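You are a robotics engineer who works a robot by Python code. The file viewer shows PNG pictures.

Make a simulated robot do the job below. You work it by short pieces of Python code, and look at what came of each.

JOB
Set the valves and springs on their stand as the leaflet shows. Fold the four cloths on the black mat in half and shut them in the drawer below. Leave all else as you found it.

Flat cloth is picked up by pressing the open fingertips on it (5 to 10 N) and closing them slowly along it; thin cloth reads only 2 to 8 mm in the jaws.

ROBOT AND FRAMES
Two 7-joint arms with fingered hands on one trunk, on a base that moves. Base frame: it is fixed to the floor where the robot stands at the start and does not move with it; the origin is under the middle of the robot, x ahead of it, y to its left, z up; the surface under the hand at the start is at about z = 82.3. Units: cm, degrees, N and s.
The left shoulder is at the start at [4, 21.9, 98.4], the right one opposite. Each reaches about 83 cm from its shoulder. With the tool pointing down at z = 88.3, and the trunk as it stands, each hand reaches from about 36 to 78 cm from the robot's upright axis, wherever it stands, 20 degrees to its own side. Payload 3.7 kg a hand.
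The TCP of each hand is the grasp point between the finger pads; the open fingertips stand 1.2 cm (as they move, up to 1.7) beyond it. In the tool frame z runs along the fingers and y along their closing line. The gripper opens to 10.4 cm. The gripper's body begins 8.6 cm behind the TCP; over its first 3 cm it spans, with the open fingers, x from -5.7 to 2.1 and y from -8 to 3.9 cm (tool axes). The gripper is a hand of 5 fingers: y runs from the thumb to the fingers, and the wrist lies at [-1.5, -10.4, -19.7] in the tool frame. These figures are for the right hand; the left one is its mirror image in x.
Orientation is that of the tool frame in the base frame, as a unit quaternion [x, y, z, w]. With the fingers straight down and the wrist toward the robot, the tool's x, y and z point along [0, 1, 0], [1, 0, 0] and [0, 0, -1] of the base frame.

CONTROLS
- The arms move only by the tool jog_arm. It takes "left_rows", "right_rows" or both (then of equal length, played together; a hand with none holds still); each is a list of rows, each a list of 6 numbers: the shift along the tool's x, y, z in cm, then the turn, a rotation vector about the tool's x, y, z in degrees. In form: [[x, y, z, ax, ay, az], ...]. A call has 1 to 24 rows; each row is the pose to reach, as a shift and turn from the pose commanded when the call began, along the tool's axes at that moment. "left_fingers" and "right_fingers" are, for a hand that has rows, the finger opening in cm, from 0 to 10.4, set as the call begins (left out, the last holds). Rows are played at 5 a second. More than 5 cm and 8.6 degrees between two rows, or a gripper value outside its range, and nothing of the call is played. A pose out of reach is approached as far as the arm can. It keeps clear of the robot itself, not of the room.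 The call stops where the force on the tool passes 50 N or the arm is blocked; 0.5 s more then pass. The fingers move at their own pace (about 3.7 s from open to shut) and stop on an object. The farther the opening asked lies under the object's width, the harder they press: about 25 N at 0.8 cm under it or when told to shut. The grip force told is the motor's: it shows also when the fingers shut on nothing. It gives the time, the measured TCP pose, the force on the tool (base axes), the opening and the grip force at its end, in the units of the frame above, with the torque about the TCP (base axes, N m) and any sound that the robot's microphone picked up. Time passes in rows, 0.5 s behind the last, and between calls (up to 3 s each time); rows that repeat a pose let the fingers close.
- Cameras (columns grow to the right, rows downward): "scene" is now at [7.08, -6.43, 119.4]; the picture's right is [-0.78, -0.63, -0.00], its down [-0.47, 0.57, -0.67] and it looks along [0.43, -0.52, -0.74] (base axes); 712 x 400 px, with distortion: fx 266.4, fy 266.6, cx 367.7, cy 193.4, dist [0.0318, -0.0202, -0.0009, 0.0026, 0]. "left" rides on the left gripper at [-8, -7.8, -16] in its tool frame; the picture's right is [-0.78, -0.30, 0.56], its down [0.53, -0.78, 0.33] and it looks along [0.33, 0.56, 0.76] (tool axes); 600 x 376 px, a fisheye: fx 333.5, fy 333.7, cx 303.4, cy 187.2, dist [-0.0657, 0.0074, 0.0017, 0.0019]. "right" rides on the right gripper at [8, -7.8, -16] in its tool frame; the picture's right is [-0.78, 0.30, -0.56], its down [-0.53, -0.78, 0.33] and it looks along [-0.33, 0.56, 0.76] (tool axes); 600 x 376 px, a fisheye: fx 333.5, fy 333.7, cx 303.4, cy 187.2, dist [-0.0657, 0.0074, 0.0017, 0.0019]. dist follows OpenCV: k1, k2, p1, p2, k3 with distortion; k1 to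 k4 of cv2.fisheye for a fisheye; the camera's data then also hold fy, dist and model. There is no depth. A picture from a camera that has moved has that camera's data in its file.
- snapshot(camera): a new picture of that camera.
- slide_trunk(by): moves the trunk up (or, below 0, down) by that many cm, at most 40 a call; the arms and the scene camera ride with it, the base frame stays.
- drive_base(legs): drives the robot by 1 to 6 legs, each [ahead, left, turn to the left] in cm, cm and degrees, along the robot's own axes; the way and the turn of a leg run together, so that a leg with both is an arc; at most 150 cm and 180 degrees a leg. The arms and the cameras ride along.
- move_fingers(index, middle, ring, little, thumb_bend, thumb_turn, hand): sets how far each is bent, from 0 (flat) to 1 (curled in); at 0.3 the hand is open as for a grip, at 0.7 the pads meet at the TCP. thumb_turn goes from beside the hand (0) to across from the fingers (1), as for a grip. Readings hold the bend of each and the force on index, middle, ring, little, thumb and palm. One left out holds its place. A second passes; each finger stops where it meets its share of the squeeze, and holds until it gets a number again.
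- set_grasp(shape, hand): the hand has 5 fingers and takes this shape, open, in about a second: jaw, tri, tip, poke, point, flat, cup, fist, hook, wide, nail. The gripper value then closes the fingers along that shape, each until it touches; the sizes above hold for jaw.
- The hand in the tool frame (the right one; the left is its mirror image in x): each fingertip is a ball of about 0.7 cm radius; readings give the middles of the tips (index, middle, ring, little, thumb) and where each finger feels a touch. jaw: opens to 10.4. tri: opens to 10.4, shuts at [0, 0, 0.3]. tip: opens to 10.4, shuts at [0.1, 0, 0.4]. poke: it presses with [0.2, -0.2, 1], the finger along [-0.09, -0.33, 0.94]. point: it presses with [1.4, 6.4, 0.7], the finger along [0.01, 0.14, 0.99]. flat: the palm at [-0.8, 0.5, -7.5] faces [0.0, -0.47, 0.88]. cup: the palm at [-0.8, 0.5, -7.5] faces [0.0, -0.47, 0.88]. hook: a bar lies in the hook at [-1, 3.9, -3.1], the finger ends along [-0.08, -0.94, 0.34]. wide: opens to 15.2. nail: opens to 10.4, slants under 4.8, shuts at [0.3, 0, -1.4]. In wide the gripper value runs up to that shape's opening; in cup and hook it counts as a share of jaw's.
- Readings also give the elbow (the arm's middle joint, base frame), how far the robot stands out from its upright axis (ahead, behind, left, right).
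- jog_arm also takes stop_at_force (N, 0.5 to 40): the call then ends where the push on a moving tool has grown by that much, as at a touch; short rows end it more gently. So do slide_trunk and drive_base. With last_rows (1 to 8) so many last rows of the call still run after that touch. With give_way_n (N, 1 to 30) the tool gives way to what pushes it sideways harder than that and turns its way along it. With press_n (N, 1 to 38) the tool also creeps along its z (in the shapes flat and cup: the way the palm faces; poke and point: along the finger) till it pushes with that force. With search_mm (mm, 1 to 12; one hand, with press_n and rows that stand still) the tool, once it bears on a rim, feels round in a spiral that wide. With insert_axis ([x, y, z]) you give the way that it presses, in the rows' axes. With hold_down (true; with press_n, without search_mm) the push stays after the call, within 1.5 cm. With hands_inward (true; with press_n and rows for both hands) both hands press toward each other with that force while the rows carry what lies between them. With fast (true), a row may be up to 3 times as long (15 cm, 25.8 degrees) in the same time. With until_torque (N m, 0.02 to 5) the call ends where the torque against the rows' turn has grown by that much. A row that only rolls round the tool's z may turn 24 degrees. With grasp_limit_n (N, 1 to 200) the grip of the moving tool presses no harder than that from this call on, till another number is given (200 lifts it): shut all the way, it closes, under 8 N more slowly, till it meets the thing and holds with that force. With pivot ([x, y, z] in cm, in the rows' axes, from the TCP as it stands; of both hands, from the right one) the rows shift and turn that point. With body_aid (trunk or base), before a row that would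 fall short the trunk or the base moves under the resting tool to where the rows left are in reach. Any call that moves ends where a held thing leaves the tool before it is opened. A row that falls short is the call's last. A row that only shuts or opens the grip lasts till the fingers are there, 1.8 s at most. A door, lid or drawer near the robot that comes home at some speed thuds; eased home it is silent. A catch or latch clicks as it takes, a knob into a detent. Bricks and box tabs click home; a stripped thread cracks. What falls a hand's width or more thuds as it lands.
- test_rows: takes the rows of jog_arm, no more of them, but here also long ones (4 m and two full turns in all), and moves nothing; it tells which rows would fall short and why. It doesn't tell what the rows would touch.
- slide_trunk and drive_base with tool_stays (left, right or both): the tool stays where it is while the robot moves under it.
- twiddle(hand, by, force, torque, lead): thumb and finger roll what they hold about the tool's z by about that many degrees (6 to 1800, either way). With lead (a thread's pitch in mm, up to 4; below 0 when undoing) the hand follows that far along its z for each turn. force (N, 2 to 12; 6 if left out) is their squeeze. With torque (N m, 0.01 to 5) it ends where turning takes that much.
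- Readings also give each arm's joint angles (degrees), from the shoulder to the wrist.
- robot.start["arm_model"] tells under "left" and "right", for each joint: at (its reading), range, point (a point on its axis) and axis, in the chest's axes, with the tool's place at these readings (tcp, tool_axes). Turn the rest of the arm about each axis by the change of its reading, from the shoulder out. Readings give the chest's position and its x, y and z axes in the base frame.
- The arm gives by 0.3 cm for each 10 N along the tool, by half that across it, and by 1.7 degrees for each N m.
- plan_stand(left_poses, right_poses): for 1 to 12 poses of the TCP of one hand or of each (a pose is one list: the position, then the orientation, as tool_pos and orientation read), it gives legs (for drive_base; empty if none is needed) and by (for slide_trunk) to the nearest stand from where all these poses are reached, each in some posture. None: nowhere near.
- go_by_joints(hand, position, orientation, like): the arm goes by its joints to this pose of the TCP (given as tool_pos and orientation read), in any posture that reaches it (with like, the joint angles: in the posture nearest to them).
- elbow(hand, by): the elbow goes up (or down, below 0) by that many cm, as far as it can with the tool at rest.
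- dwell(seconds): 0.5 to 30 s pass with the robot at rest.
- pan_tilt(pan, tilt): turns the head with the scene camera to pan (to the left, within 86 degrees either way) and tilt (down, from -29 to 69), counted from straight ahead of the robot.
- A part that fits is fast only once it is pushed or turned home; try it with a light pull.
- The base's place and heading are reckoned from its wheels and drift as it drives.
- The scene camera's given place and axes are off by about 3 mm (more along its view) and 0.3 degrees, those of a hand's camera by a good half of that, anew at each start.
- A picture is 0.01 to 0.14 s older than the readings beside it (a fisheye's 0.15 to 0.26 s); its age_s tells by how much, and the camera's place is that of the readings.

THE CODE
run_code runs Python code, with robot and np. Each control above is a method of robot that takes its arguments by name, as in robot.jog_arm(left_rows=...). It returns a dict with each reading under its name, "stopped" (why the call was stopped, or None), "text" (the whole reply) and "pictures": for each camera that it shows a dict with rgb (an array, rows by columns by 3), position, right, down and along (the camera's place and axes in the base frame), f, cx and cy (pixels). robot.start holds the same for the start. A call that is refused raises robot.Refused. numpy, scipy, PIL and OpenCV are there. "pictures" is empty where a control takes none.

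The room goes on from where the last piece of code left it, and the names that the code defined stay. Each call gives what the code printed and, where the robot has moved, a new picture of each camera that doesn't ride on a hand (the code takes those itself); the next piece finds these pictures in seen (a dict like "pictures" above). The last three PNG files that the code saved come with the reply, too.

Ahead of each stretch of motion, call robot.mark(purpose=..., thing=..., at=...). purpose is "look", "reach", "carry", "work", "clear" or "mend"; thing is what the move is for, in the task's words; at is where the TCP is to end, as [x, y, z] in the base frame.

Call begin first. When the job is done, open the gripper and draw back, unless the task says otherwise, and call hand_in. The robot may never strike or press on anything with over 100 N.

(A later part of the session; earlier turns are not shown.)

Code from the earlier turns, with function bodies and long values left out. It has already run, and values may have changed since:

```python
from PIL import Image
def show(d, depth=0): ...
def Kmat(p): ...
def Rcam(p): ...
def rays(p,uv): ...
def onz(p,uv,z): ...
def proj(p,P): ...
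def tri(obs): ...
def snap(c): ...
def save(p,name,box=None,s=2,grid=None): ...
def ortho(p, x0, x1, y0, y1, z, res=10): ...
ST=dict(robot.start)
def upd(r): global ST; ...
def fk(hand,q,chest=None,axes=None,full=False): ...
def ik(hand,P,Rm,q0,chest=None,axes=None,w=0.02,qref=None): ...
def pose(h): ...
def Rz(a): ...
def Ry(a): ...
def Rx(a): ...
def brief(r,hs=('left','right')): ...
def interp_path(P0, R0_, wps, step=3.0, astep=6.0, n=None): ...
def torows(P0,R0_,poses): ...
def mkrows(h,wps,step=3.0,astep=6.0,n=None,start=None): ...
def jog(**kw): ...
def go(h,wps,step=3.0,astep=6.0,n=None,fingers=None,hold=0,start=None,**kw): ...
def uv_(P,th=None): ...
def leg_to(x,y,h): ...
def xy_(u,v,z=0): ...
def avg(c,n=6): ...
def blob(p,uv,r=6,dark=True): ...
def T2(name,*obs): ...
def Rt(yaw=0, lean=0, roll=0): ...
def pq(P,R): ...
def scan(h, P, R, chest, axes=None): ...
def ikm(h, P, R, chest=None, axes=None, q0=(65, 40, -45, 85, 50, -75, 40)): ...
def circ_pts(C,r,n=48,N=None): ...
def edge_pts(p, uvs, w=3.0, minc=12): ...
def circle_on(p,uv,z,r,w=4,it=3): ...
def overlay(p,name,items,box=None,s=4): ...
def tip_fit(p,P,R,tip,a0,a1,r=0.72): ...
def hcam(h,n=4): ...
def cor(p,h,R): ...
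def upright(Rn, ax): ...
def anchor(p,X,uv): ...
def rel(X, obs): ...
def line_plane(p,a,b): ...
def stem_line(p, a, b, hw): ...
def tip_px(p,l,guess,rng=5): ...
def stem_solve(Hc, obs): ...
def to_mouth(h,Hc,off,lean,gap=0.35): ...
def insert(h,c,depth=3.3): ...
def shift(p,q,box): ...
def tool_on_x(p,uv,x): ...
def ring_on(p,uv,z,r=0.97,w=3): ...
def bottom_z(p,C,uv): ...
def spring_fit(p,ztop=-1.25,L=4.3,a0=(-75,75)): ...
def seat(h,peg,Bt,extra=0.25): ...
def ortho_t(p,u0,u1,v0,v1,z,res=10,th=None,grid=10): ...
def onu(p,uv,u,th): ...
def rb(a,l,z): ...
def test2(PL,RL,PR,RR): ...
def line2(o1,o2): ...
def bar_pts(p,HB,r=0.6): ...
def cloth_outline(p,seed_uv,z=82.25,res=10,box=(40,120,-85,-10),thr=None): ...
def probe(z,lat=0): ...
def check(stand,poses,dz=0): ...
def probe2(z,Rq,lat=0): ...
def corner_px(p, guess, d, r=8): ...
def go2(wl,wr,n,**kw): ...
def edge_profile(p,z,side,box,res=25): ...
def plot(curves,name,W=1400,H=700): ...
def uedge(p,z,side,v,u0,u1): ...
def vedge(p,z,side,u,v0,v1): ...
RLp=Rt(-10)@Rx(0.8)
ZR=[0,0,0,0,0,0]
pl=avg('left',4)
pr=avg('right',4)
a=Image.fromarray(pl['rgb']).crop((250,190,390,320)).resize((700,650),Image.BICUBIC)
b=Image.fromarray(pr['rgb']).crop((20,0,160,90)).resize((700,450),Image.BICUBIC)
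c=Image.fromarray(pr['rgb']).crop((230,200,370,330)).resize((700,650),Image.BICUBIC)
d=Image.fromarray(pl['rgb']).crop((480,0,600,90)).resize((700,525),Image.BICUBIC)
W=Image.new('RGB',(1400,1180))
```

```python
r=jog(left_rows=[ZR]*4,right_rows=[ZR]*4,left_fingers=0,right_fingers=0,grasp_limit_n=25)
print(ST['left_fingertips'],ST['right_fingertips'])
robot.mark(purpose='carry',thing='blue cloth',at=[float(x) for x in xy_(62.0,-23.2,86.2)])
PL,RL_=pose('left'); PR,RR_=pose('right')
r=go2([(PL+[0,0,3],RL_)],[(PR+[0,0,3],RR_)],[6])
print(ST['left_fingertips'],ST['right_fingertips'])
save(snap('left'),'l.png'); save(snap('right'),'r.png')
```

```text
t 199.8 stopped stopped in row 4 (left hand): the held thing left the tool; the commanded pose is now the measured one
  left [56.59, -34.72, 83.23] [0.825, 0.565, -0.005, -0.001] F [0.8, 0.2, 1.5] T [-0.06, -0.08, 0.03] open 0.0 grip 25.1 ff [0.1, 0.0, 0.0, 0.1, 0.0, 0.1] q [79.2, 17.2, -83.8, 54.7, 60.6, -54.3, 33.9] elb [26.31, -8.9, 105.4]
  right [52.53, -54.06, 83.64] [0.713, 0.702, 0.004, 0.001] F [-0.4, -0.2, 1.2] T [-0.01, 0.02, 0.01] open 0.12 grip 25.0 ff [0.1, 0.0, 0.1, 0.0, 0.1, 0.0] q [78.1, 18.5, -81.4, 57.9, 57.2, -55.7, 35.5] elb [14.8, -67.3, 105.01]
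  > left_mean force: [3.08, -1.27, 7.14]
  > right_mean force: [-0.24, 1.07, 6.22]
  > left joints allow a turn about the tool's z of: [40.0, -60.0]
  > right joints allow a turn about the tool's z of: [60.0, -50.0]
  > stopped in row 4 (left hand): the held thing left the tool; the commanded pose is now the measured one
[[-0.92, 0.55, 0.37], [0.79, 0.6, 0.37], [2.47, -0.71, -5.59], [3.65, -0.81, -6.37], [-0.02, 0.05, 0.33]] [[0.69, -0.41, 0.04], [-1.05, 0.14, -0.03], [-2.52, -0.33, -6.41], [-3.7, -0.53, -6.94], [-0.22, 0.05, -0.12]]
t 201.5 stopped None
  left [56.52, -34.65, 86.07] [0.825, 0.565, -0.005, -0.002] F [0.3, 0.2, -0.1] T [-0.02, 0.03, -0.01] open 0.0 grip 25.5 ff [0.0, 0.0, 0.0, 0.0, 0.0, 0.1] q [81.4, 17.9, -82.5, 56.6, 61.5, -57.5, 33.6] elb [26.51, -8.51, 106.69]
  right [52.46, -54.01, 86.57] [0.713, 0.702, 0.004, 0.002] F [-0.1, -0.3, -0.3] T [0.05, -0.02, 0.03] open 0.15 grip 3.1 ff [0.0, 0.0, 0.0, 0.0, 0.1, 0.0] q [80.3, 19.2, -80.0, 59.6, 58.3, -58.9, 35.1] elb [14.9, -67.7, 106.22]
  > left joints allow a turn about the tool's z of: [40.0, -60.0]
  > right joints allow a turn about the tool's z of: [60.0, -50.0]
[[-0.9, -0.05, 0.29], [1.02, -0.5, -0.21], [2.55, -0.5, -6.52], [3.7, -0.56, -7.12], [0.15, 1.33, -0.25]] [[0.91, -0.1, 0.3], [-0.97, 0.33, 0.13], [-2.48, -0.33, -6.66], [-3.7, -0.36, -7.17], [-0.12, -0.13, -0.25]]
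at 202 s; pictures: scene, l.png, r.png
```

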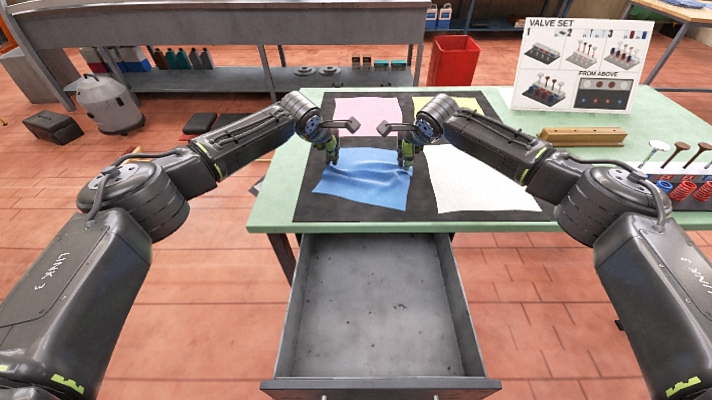

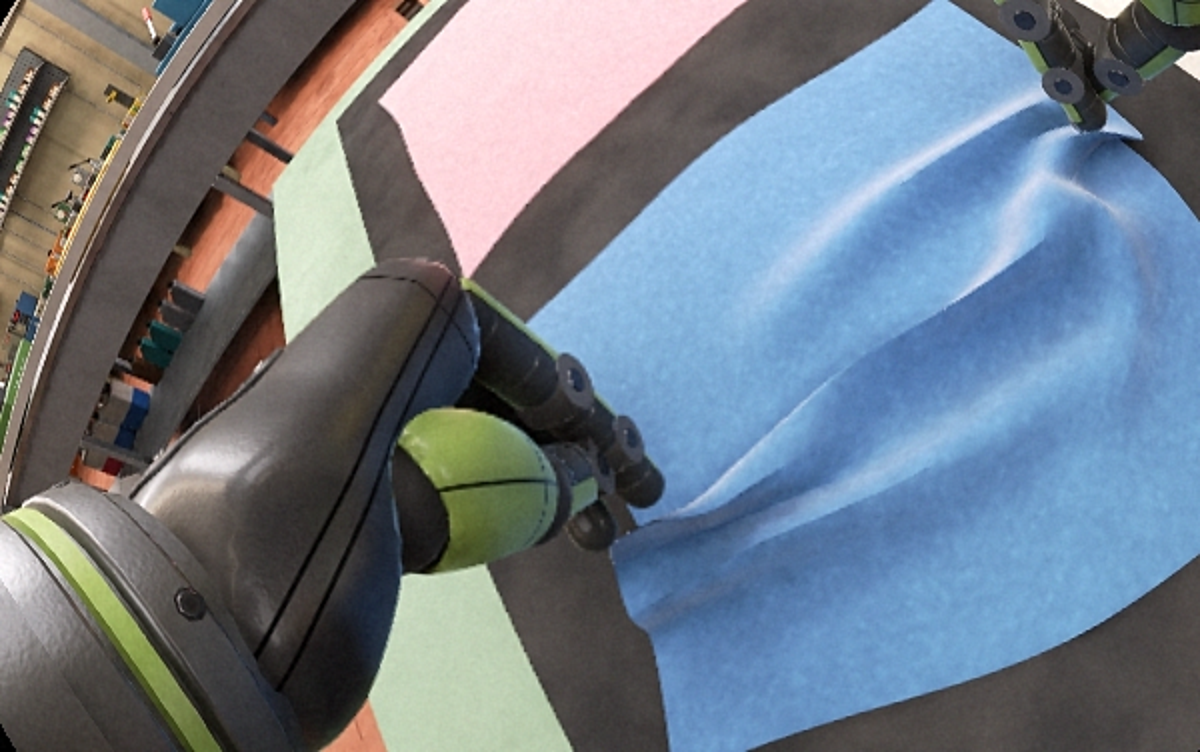

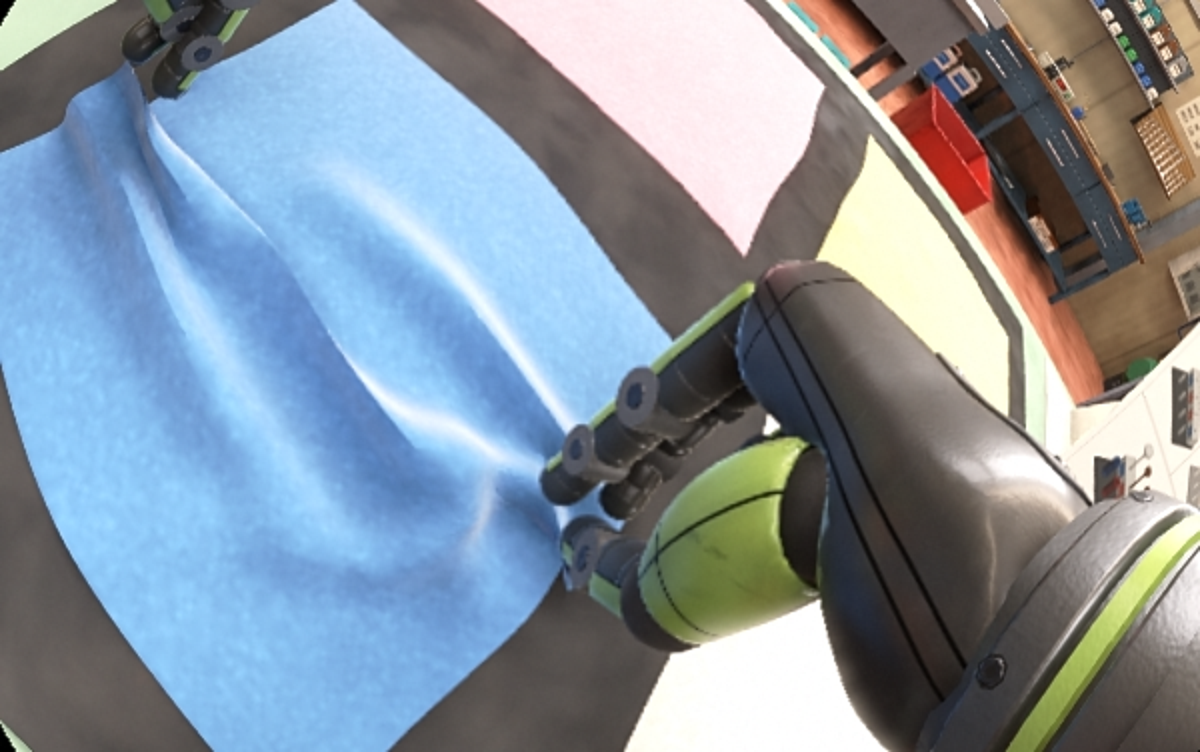

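```python
def zoomall(name='z.png'):
    pl=avg('left',4); pr=avg('right',4)
    a=Image.fromarray(pl['rgb']).crop((250,190,390,320)).resize((700,650),Image.BICUBIC)
    b=Image.fromarray(pr['rgb']).crop((20,0,160,90)).resize((700,450),Image.BICUBIC)
    c=Image.fromarray(pr['rgb']).crop((230,200,370,330)).resize((700,650),Image.BICUBIC)
    d=Image.fromarray(pl['rgb']).crop((480,20,600,110)).resize((700,525),Image.BICUBIC)
    W=Image.new('RGB',(1400,1180)); W.paste(a,(0,0)); W.paste(b,(0,650)); W.paste(c,(700,0)); W.paste(d,(700,650)); W.save(name)
zoomall()
save(avg('scene',4),'s.png',box=(280,120,450,230),s=7)
r=robot.snapshot(camera='scene')
for k in r:
    if k.startswith('right') or k.startswith('left'): print(k,r[k])
```

```text
at 205 s; pictures: z.png, s.png
```

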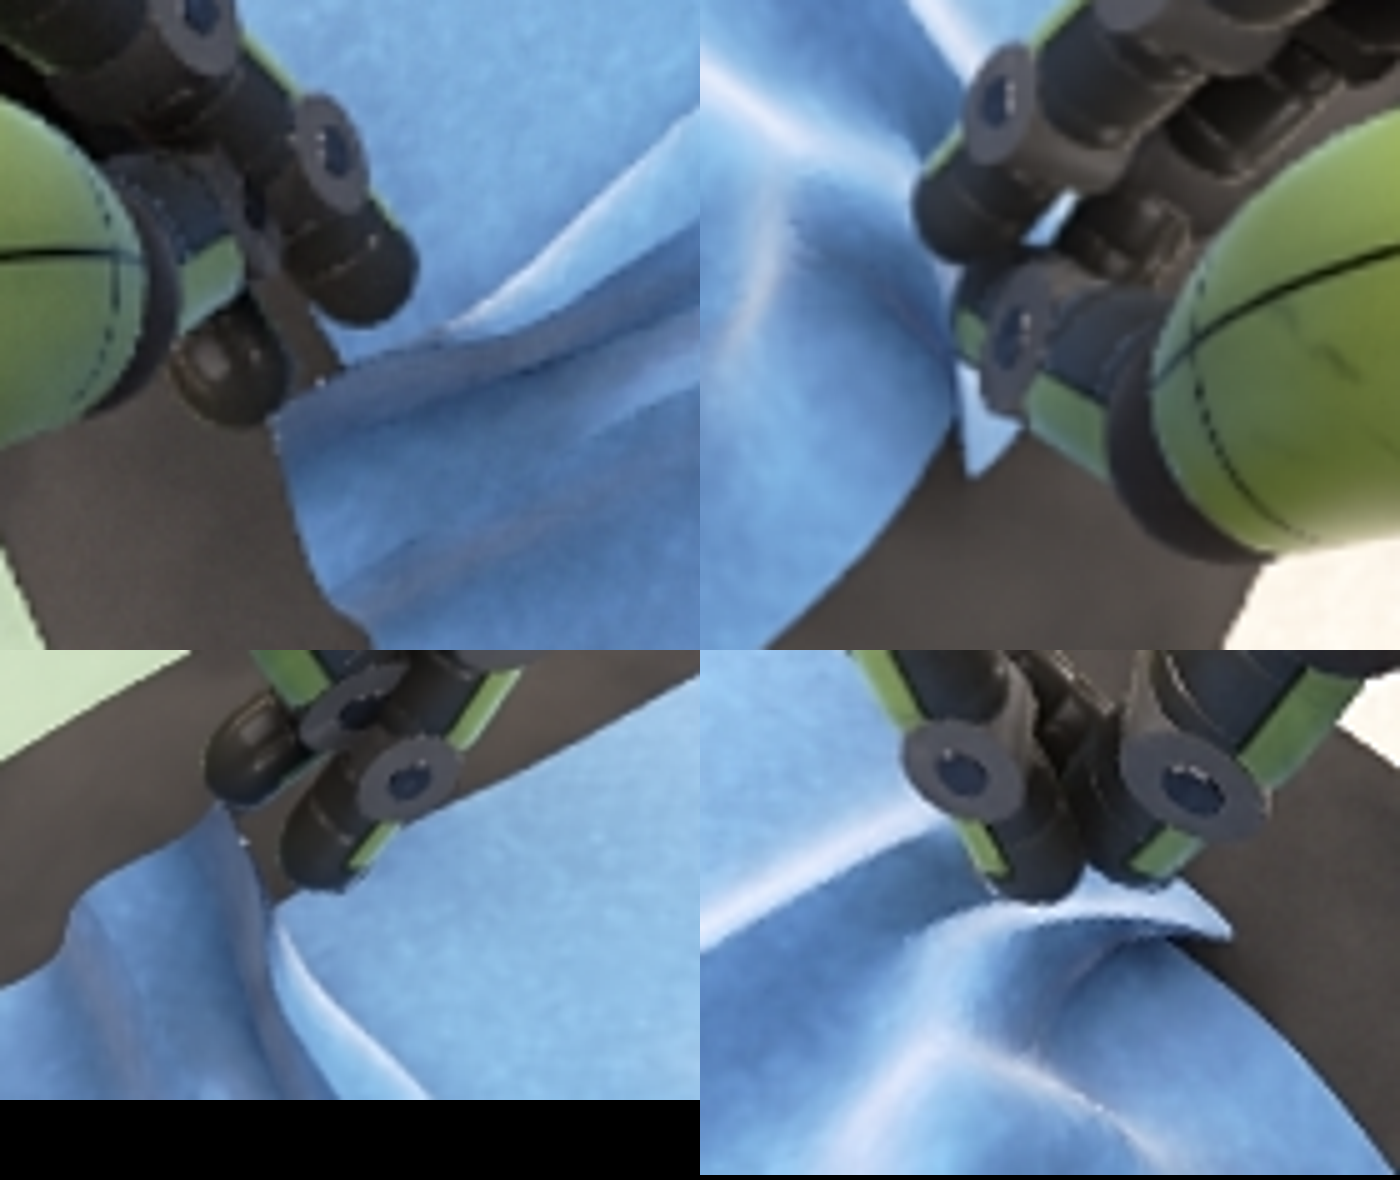

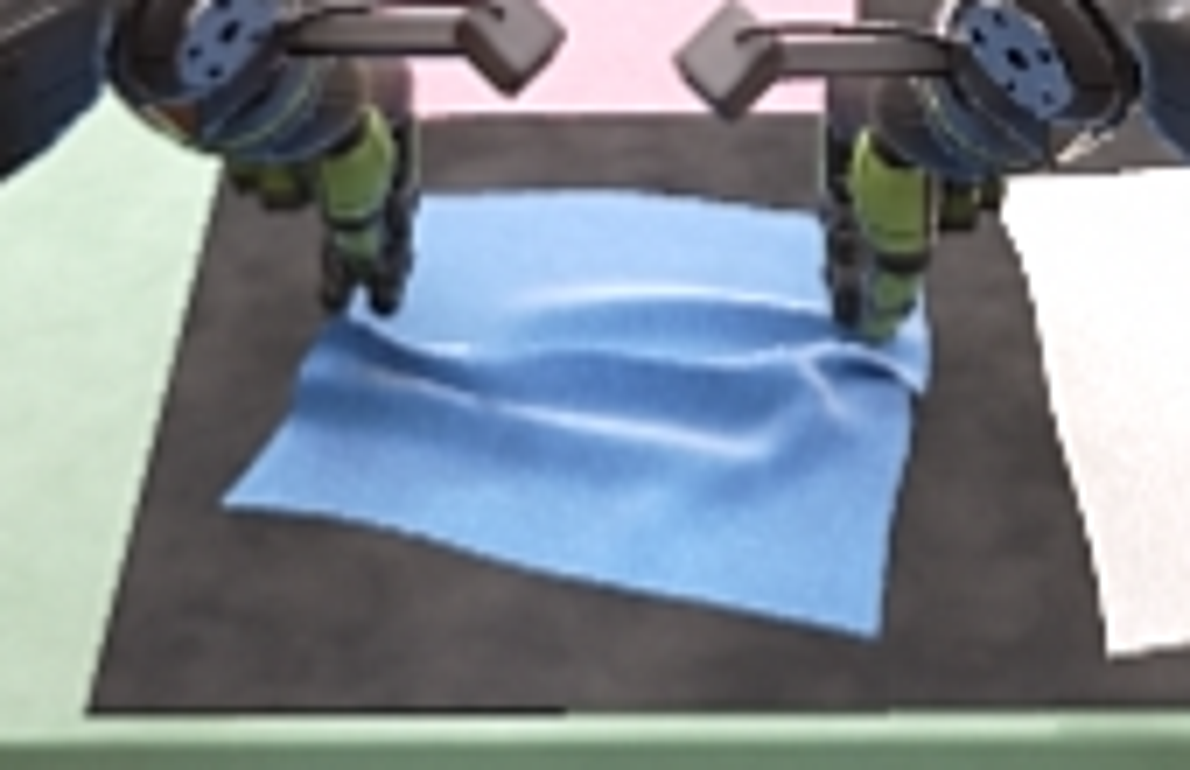

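```python
upd(robot.snapshot(camera='scene'))
ps=avg('scene',6); pl=hcam('left'); pr=hcam('right')
a=ortho_t(ps,44,80,-50,-14,82.25,res=14); b=ortho_t(pl,44,80,-50,-14,82.2,res=14); c=ortho_t(pr,44,80,-50,-14,82.85,res=14)
Image.fromarray(np.hstack([a,b,c])).save('o.png')
save(pl,'l.png',grid=20); save(pr,'r.png',grid=20)
```

```text
at 207 s; pictures: o.png, l.png, r.png
```

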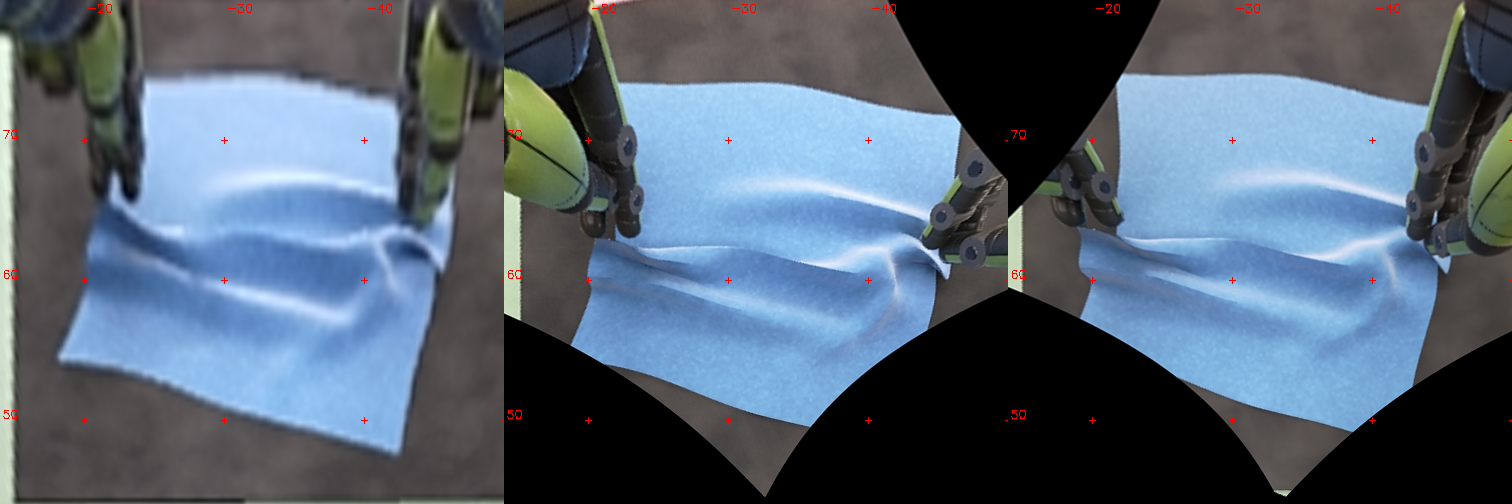

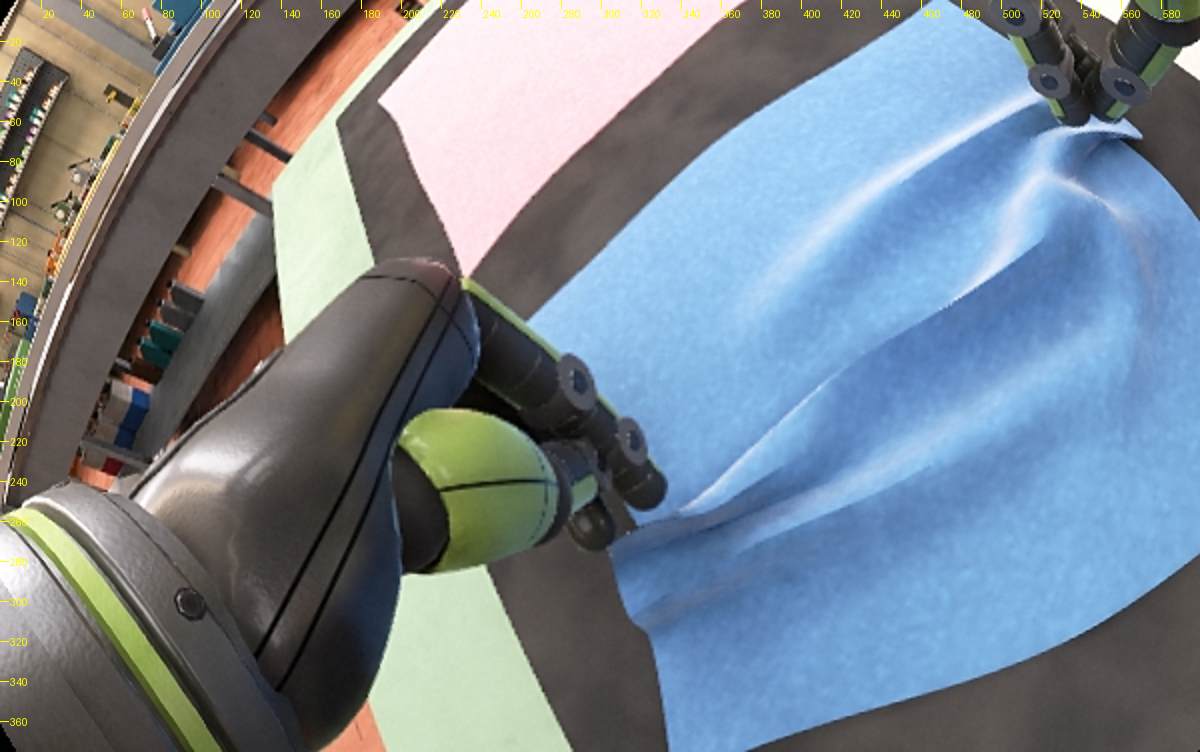

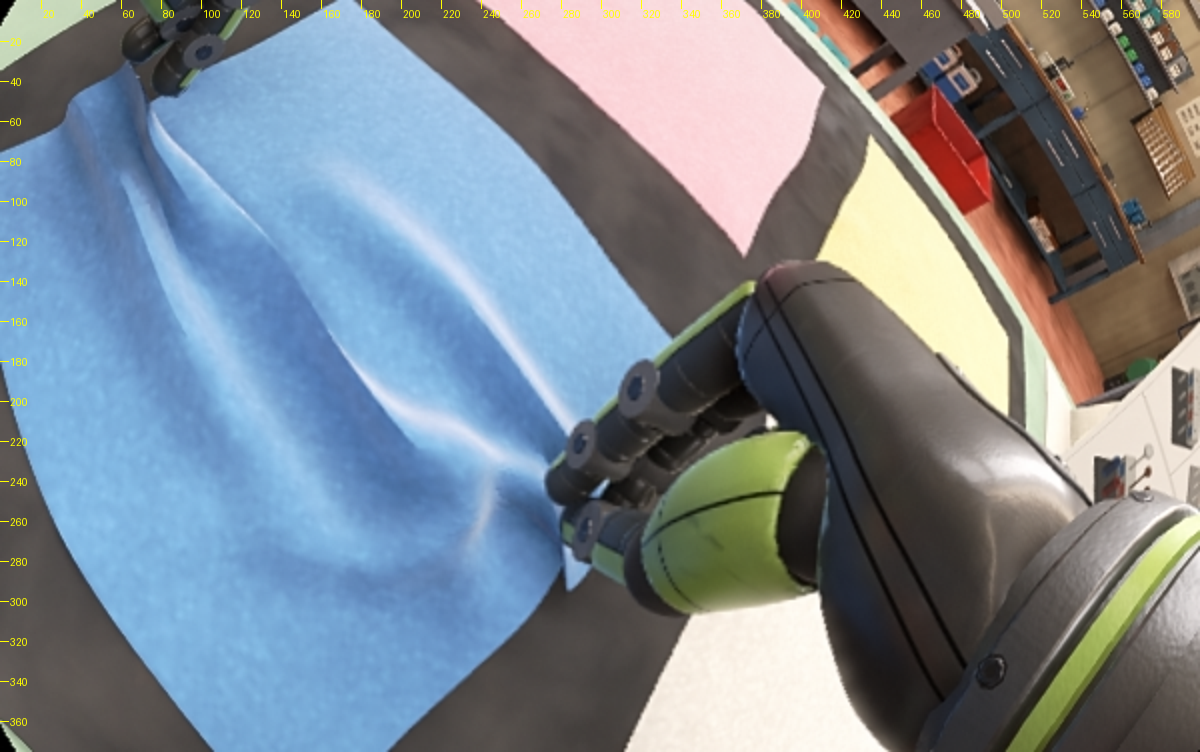

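```python
robot.mark(purpose='mend',thing='blue cloth',at=[float(x) for x in xy_(62.3,-23.6,83.6)])
r=upd(robot.set_grasp(shape='jaw',hand='left')); brief(r,['left']); print(ST['left_fingertips'])
Rtl=Rt(-10,4)
r=go('left',[(xy_(65.6,-23.6,84.6),Rtl)],n=[4],grasp_limit_n=20)
print(ST['left_fingertips'])
P,R=pose('left'); print([np.round(uv_(P+R@np.array(t)),2) for t in ST['left_fingertips']])
save(snap('left'),'l.png'); save(snap('right'),'r.png')
```

```text
t 208.3 stopped None
  left [56.53, -34.66, 86.02] [0.825, 0.565, -0.005, -0.002] F [0.5, 0.0, -0.1] T [0.0, 0.05, -0.01] open 9.69 grip 0.0 ff [0.0, 0.0, 0.0, 0.0, 0.0, 0.1] q [81.4, 17.9, -82.5, 56.5, 61.5, -57.5, 33.6] elb [26.51, -8.51, 106.69]
[[-0.67, 5.59, 0.36], [1.14, 5.58, 0.36], [2.97, 5.05, 0.21], [4.39, 4.48, -1.32], [0.08, -5.4, 0.3]]
t 209.7 stopped None
  left [59.98, -35.59, 84.69] [0.823, 0.567, 0.02, 0.029] F [0.2, -0.1, -0.1] T [0.01, 0.03, 0.02] open 9.6 grip 0.0 ff [0.0, 0.1, 0.0, 0.0, 0.1, 0.0] q [79.8, 12.8, -81.7, 45.3, 59.8, -49.8, 29.4] elb [26.39, -11.39, 105.71]
  > left joints allow a turn about the tool's z of: [30.0, -50.0]
[[-0.59, 5.79, 0.24], [1.11, 5.93, 0.36], [2.66, 6.03, -0.07], [4.3, 5.7, -1.93], [0.01, -5.98, -0.01]]
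[array([ 71.23, -25.19,  84.86]), array([ 71.67, -23.54,  84.75]), array([ 72.01, -22.03,  85.18]), array([ 71.84, -20.33,  87.02]), array([ 59.75, -22.56,  84.28])]
at 210 s; pictures: scene, l.png, r.png
```

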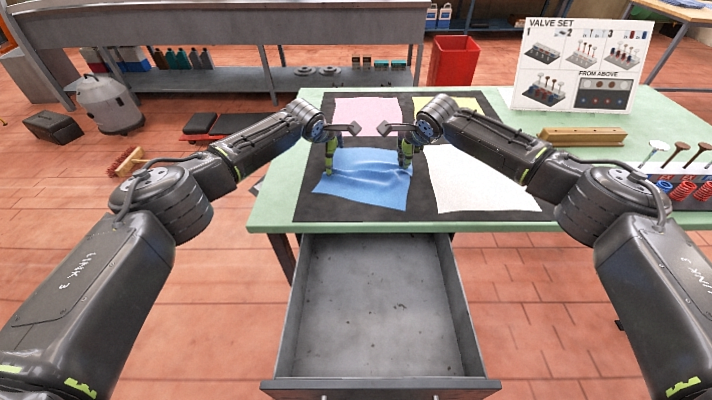

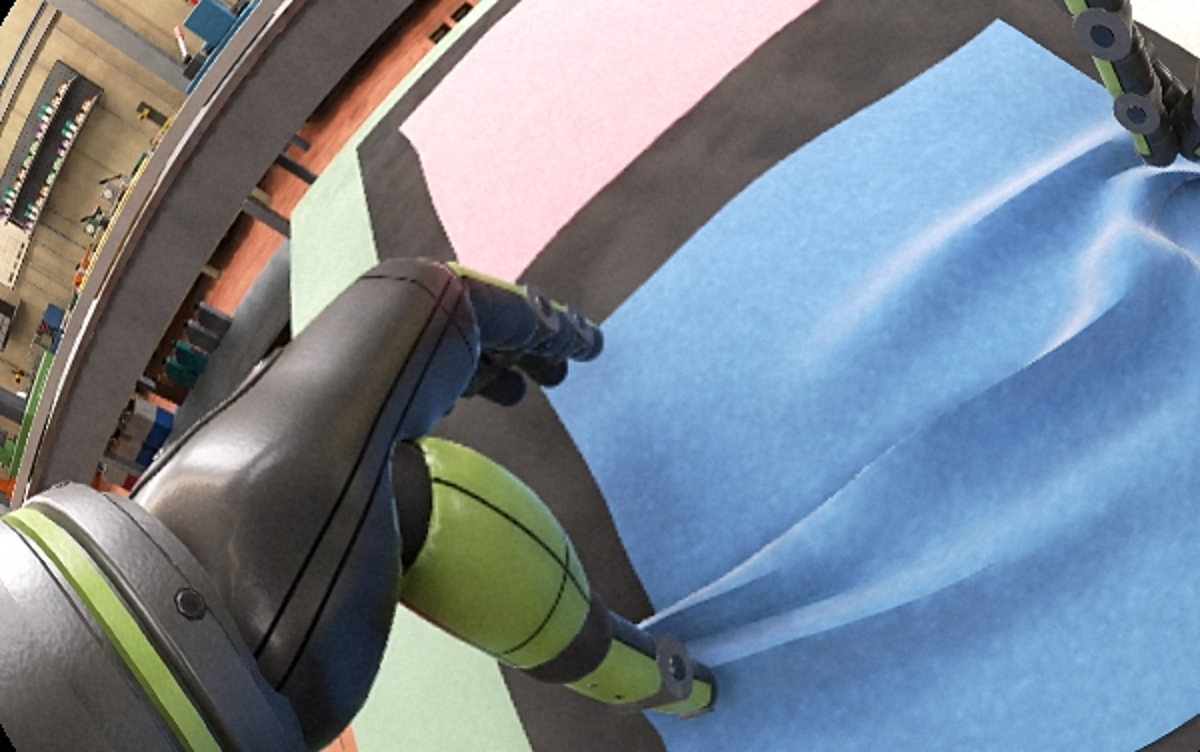

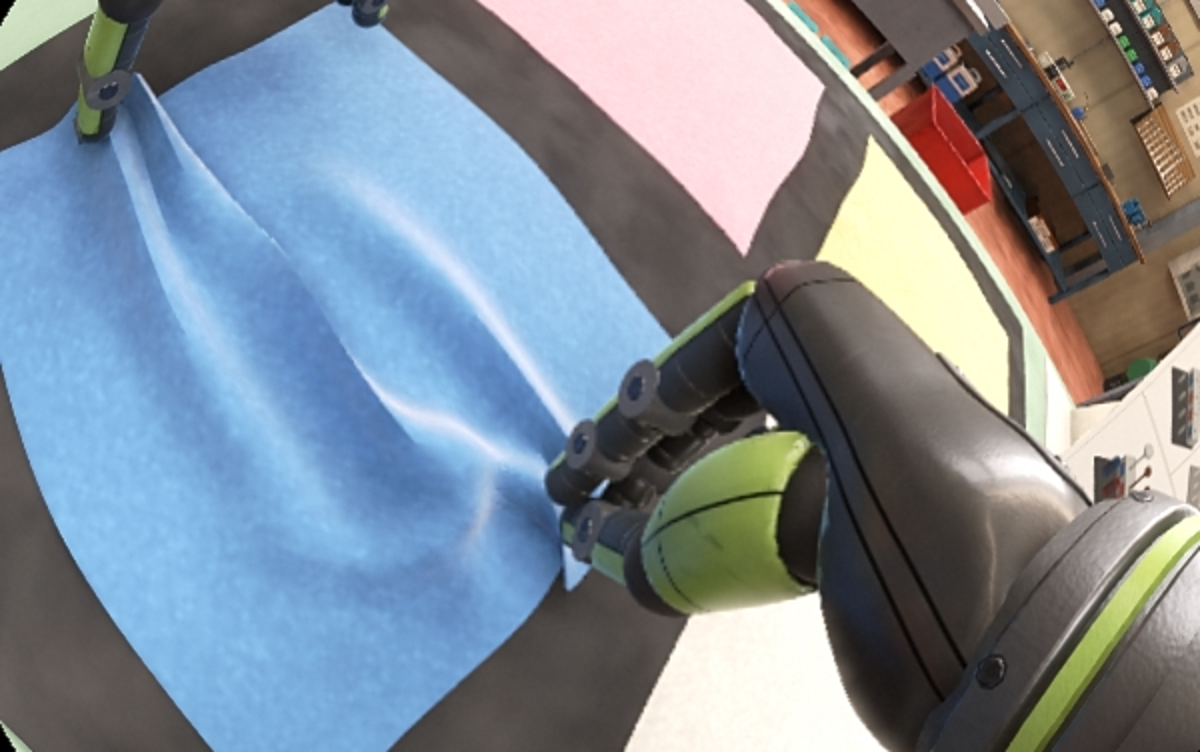

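```python
P,R=pose('left')
d=R.T@(xy_(-1,0,0))
rows=[ZR]*7+[[round(float(x),3) for x in np.r_[d*0.4*(i+1),0,0,0]] for i in range(10)]
r=jog(left_rows=rows,press_n=4)
P,R=pose('left'); print(uv_(P),[np.round(uv_(P+R@np.array(t)),2) for t in ST['left_fingertips']])
ps=avg('scene',4); pl=hcam('left'); pr=hcam('right')
def orth3(ps,pl,pr,box=(44,80,-50,-14)):
    a=ortho_t(ps,*box,82.25,res=14); b=ortho_t(pl,*box,82.2,res=14); c=ortho_t(pr,*box,82.85,res=14)
    Image.fromarray(np.hstack([a,b,c])).save('o.png')
orth3(ps,pl,pr); save(pl,'l.png'); save(pr,'r.png')
```

```text
t 216.0 stopped None
  left [56.25, -34.91, 83.35] [0.824, 0.566, 0.019, 0.028] F [4.0, -0.9, 5.6] T [0.08, 0.3, -0.04] open 9.69 grip 0.0 ff [0.1, 0.0, 0.1, 0.0, 0.5, 0.1] q [77.3, 20.0, -82.7, 61.7, 52.9, -52.9, 40.4] elb [26.0, -7.31, 104.61]
  > left_touch: [-, -, -, -, [-0.16, -5.81, 0.91]]
  > left joints allow a turn about the tool's z of: [50.0, -70.0]
[ 61.84 -23.64  83.35] [array([ 67.44, -25.24,  83.5 ]), array([ 67.88, -23.6 ,  83.39]), array([ 68.22, -22.08,  83.83]), array([ 68.06, -20.39,  85.66]), array([ 56.1 , -22.72,  82.71])]
at 216 s; pictures: scene, o.png, l.png, r.png
```

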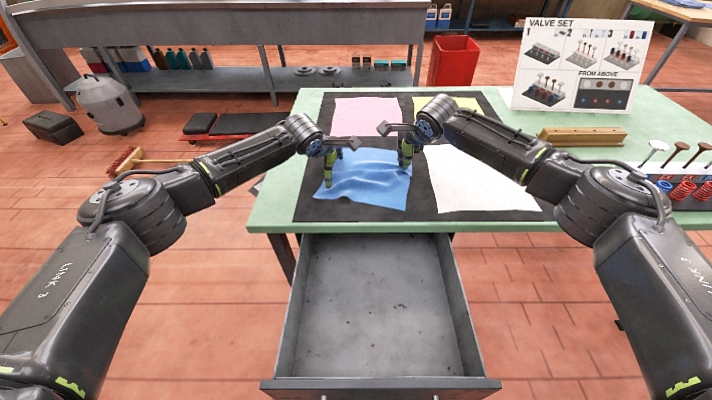

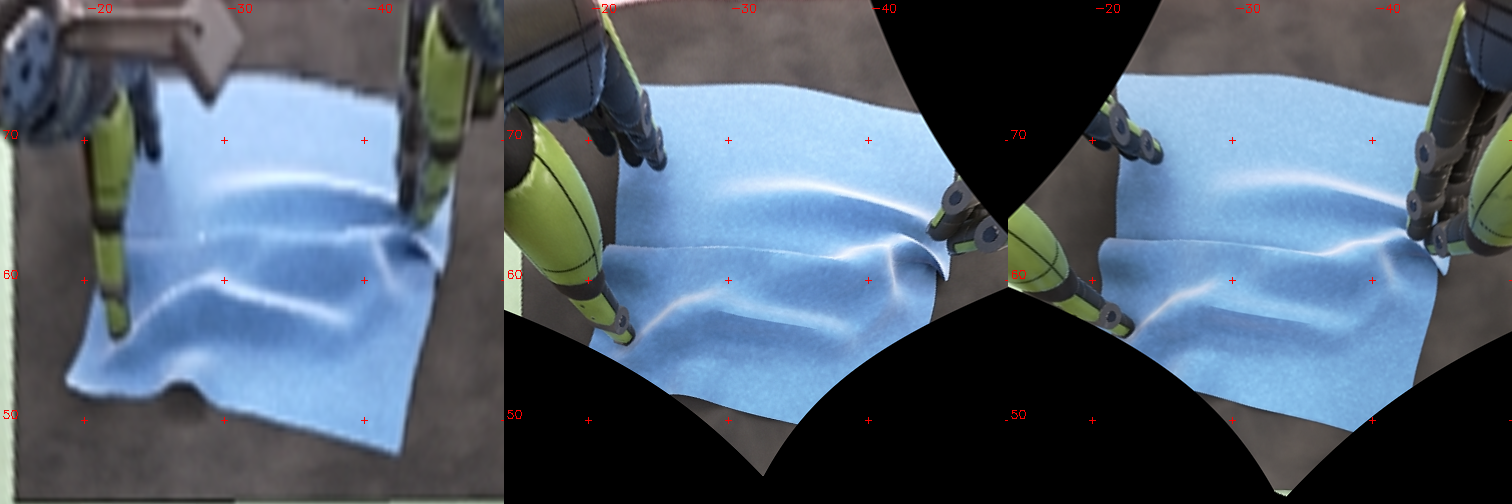

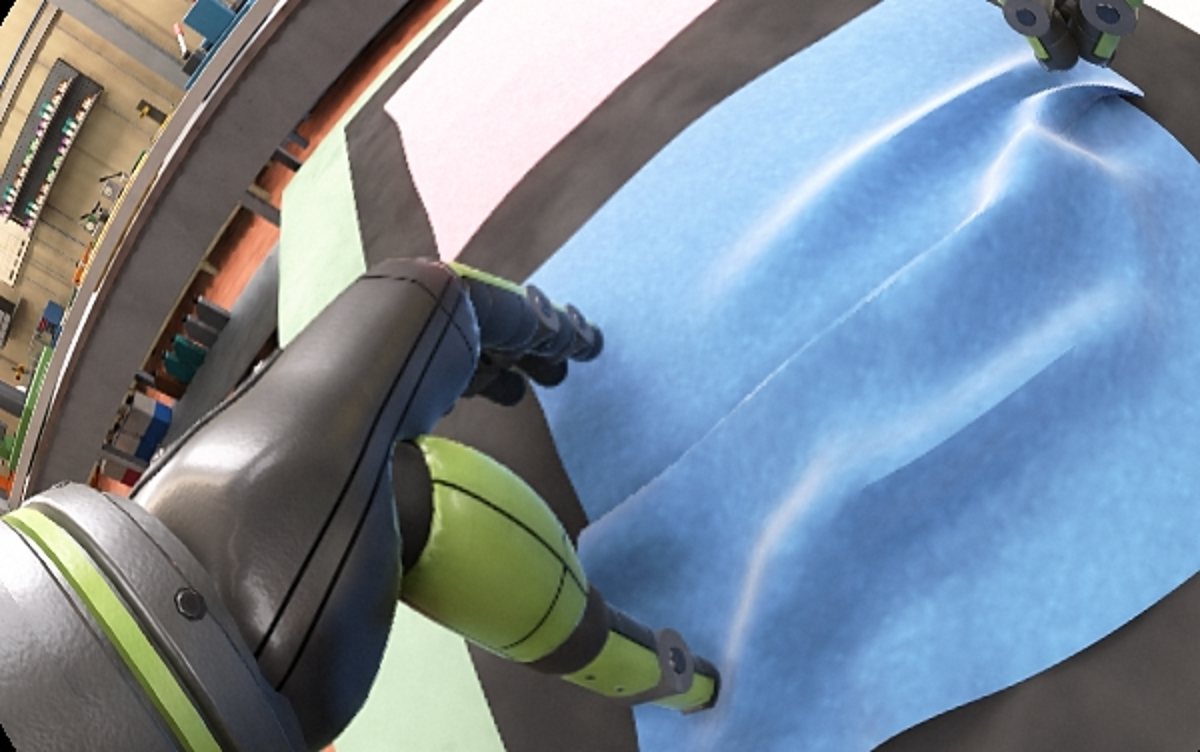

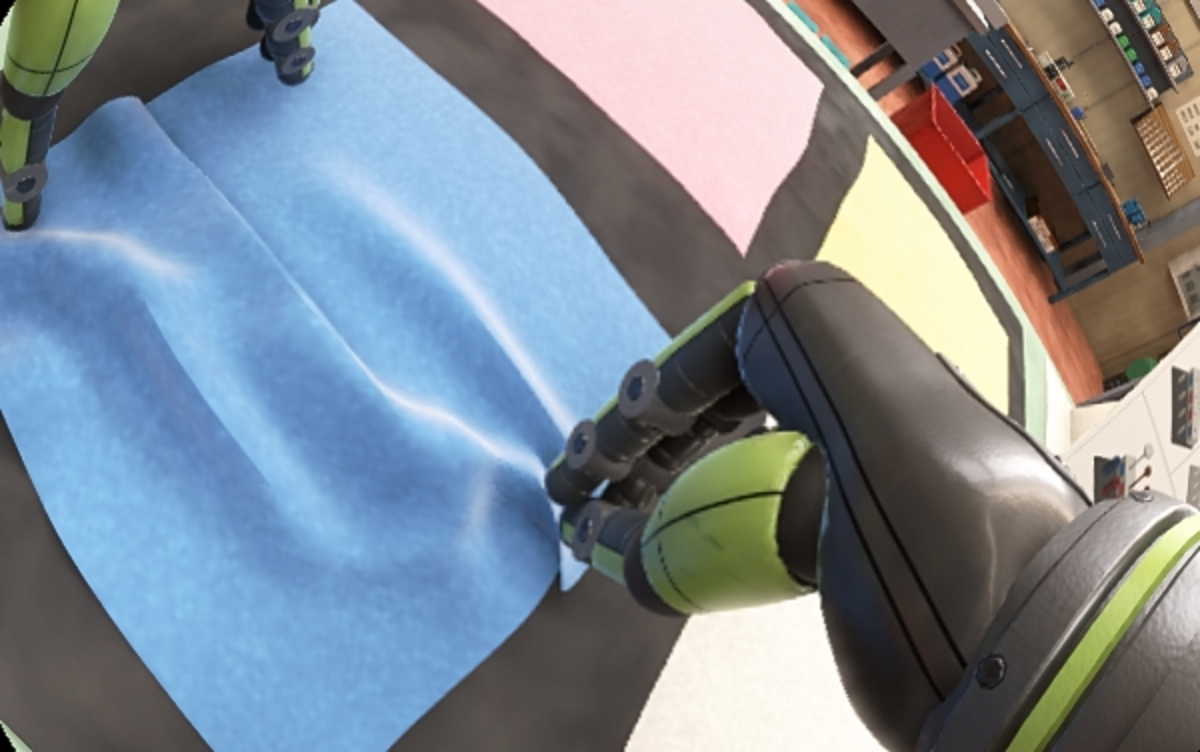

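```python
DLR=xy_(0.5,0.25,0.7)
pr2=dict(pr); pr2['position']=pr['position']-DLR
for a,b in [((290,269),(67,48.5)),((571,47),(284,295)),((515,62),(245,234))]:
    X,e=tri([(pl,np.array(a,float)),(pr2,np.array(b,float))]); print(np.round(uv_(X),2),e)
def crop(p,box,s):
    return Image.fromarray(p['rgb']).crop(box).resize((int((box[2]-box[0])*s),int((box[3]-box[1])*s)),Image.BICUBIC)
W=Image.new('RGB',(1500,1200)); W.paste(crop(pr,(0,10,150,130),5),(0,0)); W.paste(crop(pl,(260,220,410,376),4),(750,0)); W.paste(crop(ps,(300,140,430,220),7),(0,620)); W.paste(crop(pl,(480,10,600,120),5),(910,630)); W.save('z.png')
```

```text
[ 62.43 -21.33  82.13] [array([-0.4, -0.2]), array([-0.1,  0.3])]
[ 60.01 -45.58  82.17] [array([0.3, 0.2]), array([ 0.1, -0.3])]
[ 61.4  -40.67  83.4 ] [array([3.4, 2.1]), array([ 1.5, -3.7])]
at 216 s; pictures: z.png
```

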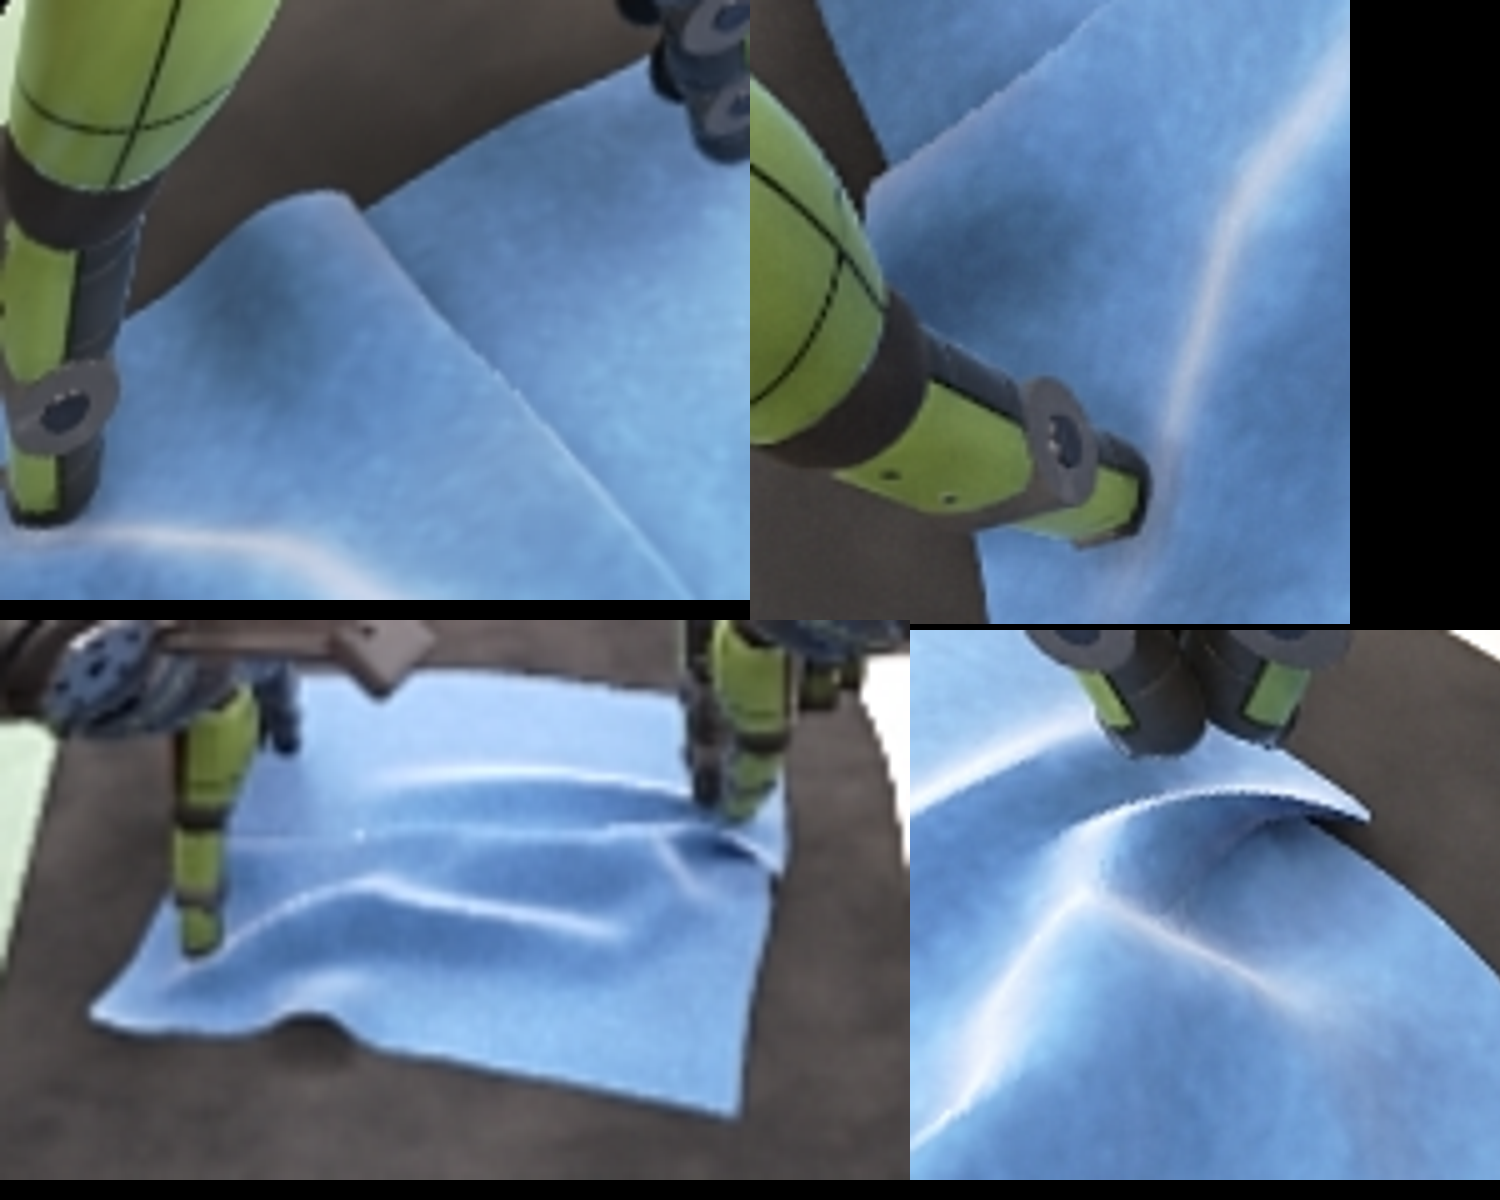

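```python
ps0,pl0,pr0=ps,pl,pr
P,R=pose('left')
d=R.T@(xy_(-1,0,0))
rows=[ZR]*2+[[round(float(x),3) for x in np.r_[d*0.25*(i+1),0,0,0]] for i in range(10)]
r=jog(left_rows=rows,press_n=3)
P,R=pose('left'); print(uv_(P),[np.round(uv_(P+R@np.array(t)),2) for t in ST['left_fingertips']])
ps=avg('scene',4); pl=hcam('left'); pr=hcam('right')
orth3(ps,pl,pr); save(pl,'l.png'); save(pr,'r.png')
```

```text
t 219.5 stopped None
  left [53.64, -34.41, 83.11] [0.823, 0.567, 0.018, 0.026] F [1.0, -0.4, 3.2] T [0.07, 0.25, 0.01] open 10.02 grip 0.0 ff [0.1, 0.1, 0.0, 0.0, 0.1, 0.0] q [76.2, 23.9, -82.9, 71.1, 49.5, -56.0, 46.1] elb [25.69, -5.19, 104.22]
  > left joints allow a turn about the tool's z of: [70.0, -80.0]
[ 59.18 -23.65  83.11] [array([ 64.78, -25.23,  83.24]), array([ 65.22, -23.58,  83.13]), array([ 65.56, -22.07,  83.56]), array([ 65.41, -20.38,  85.4 ]), array([ 52.66, -22.74,  82.95])]
at 219 s; pictures: scene, o.png, l.png, r.png
```

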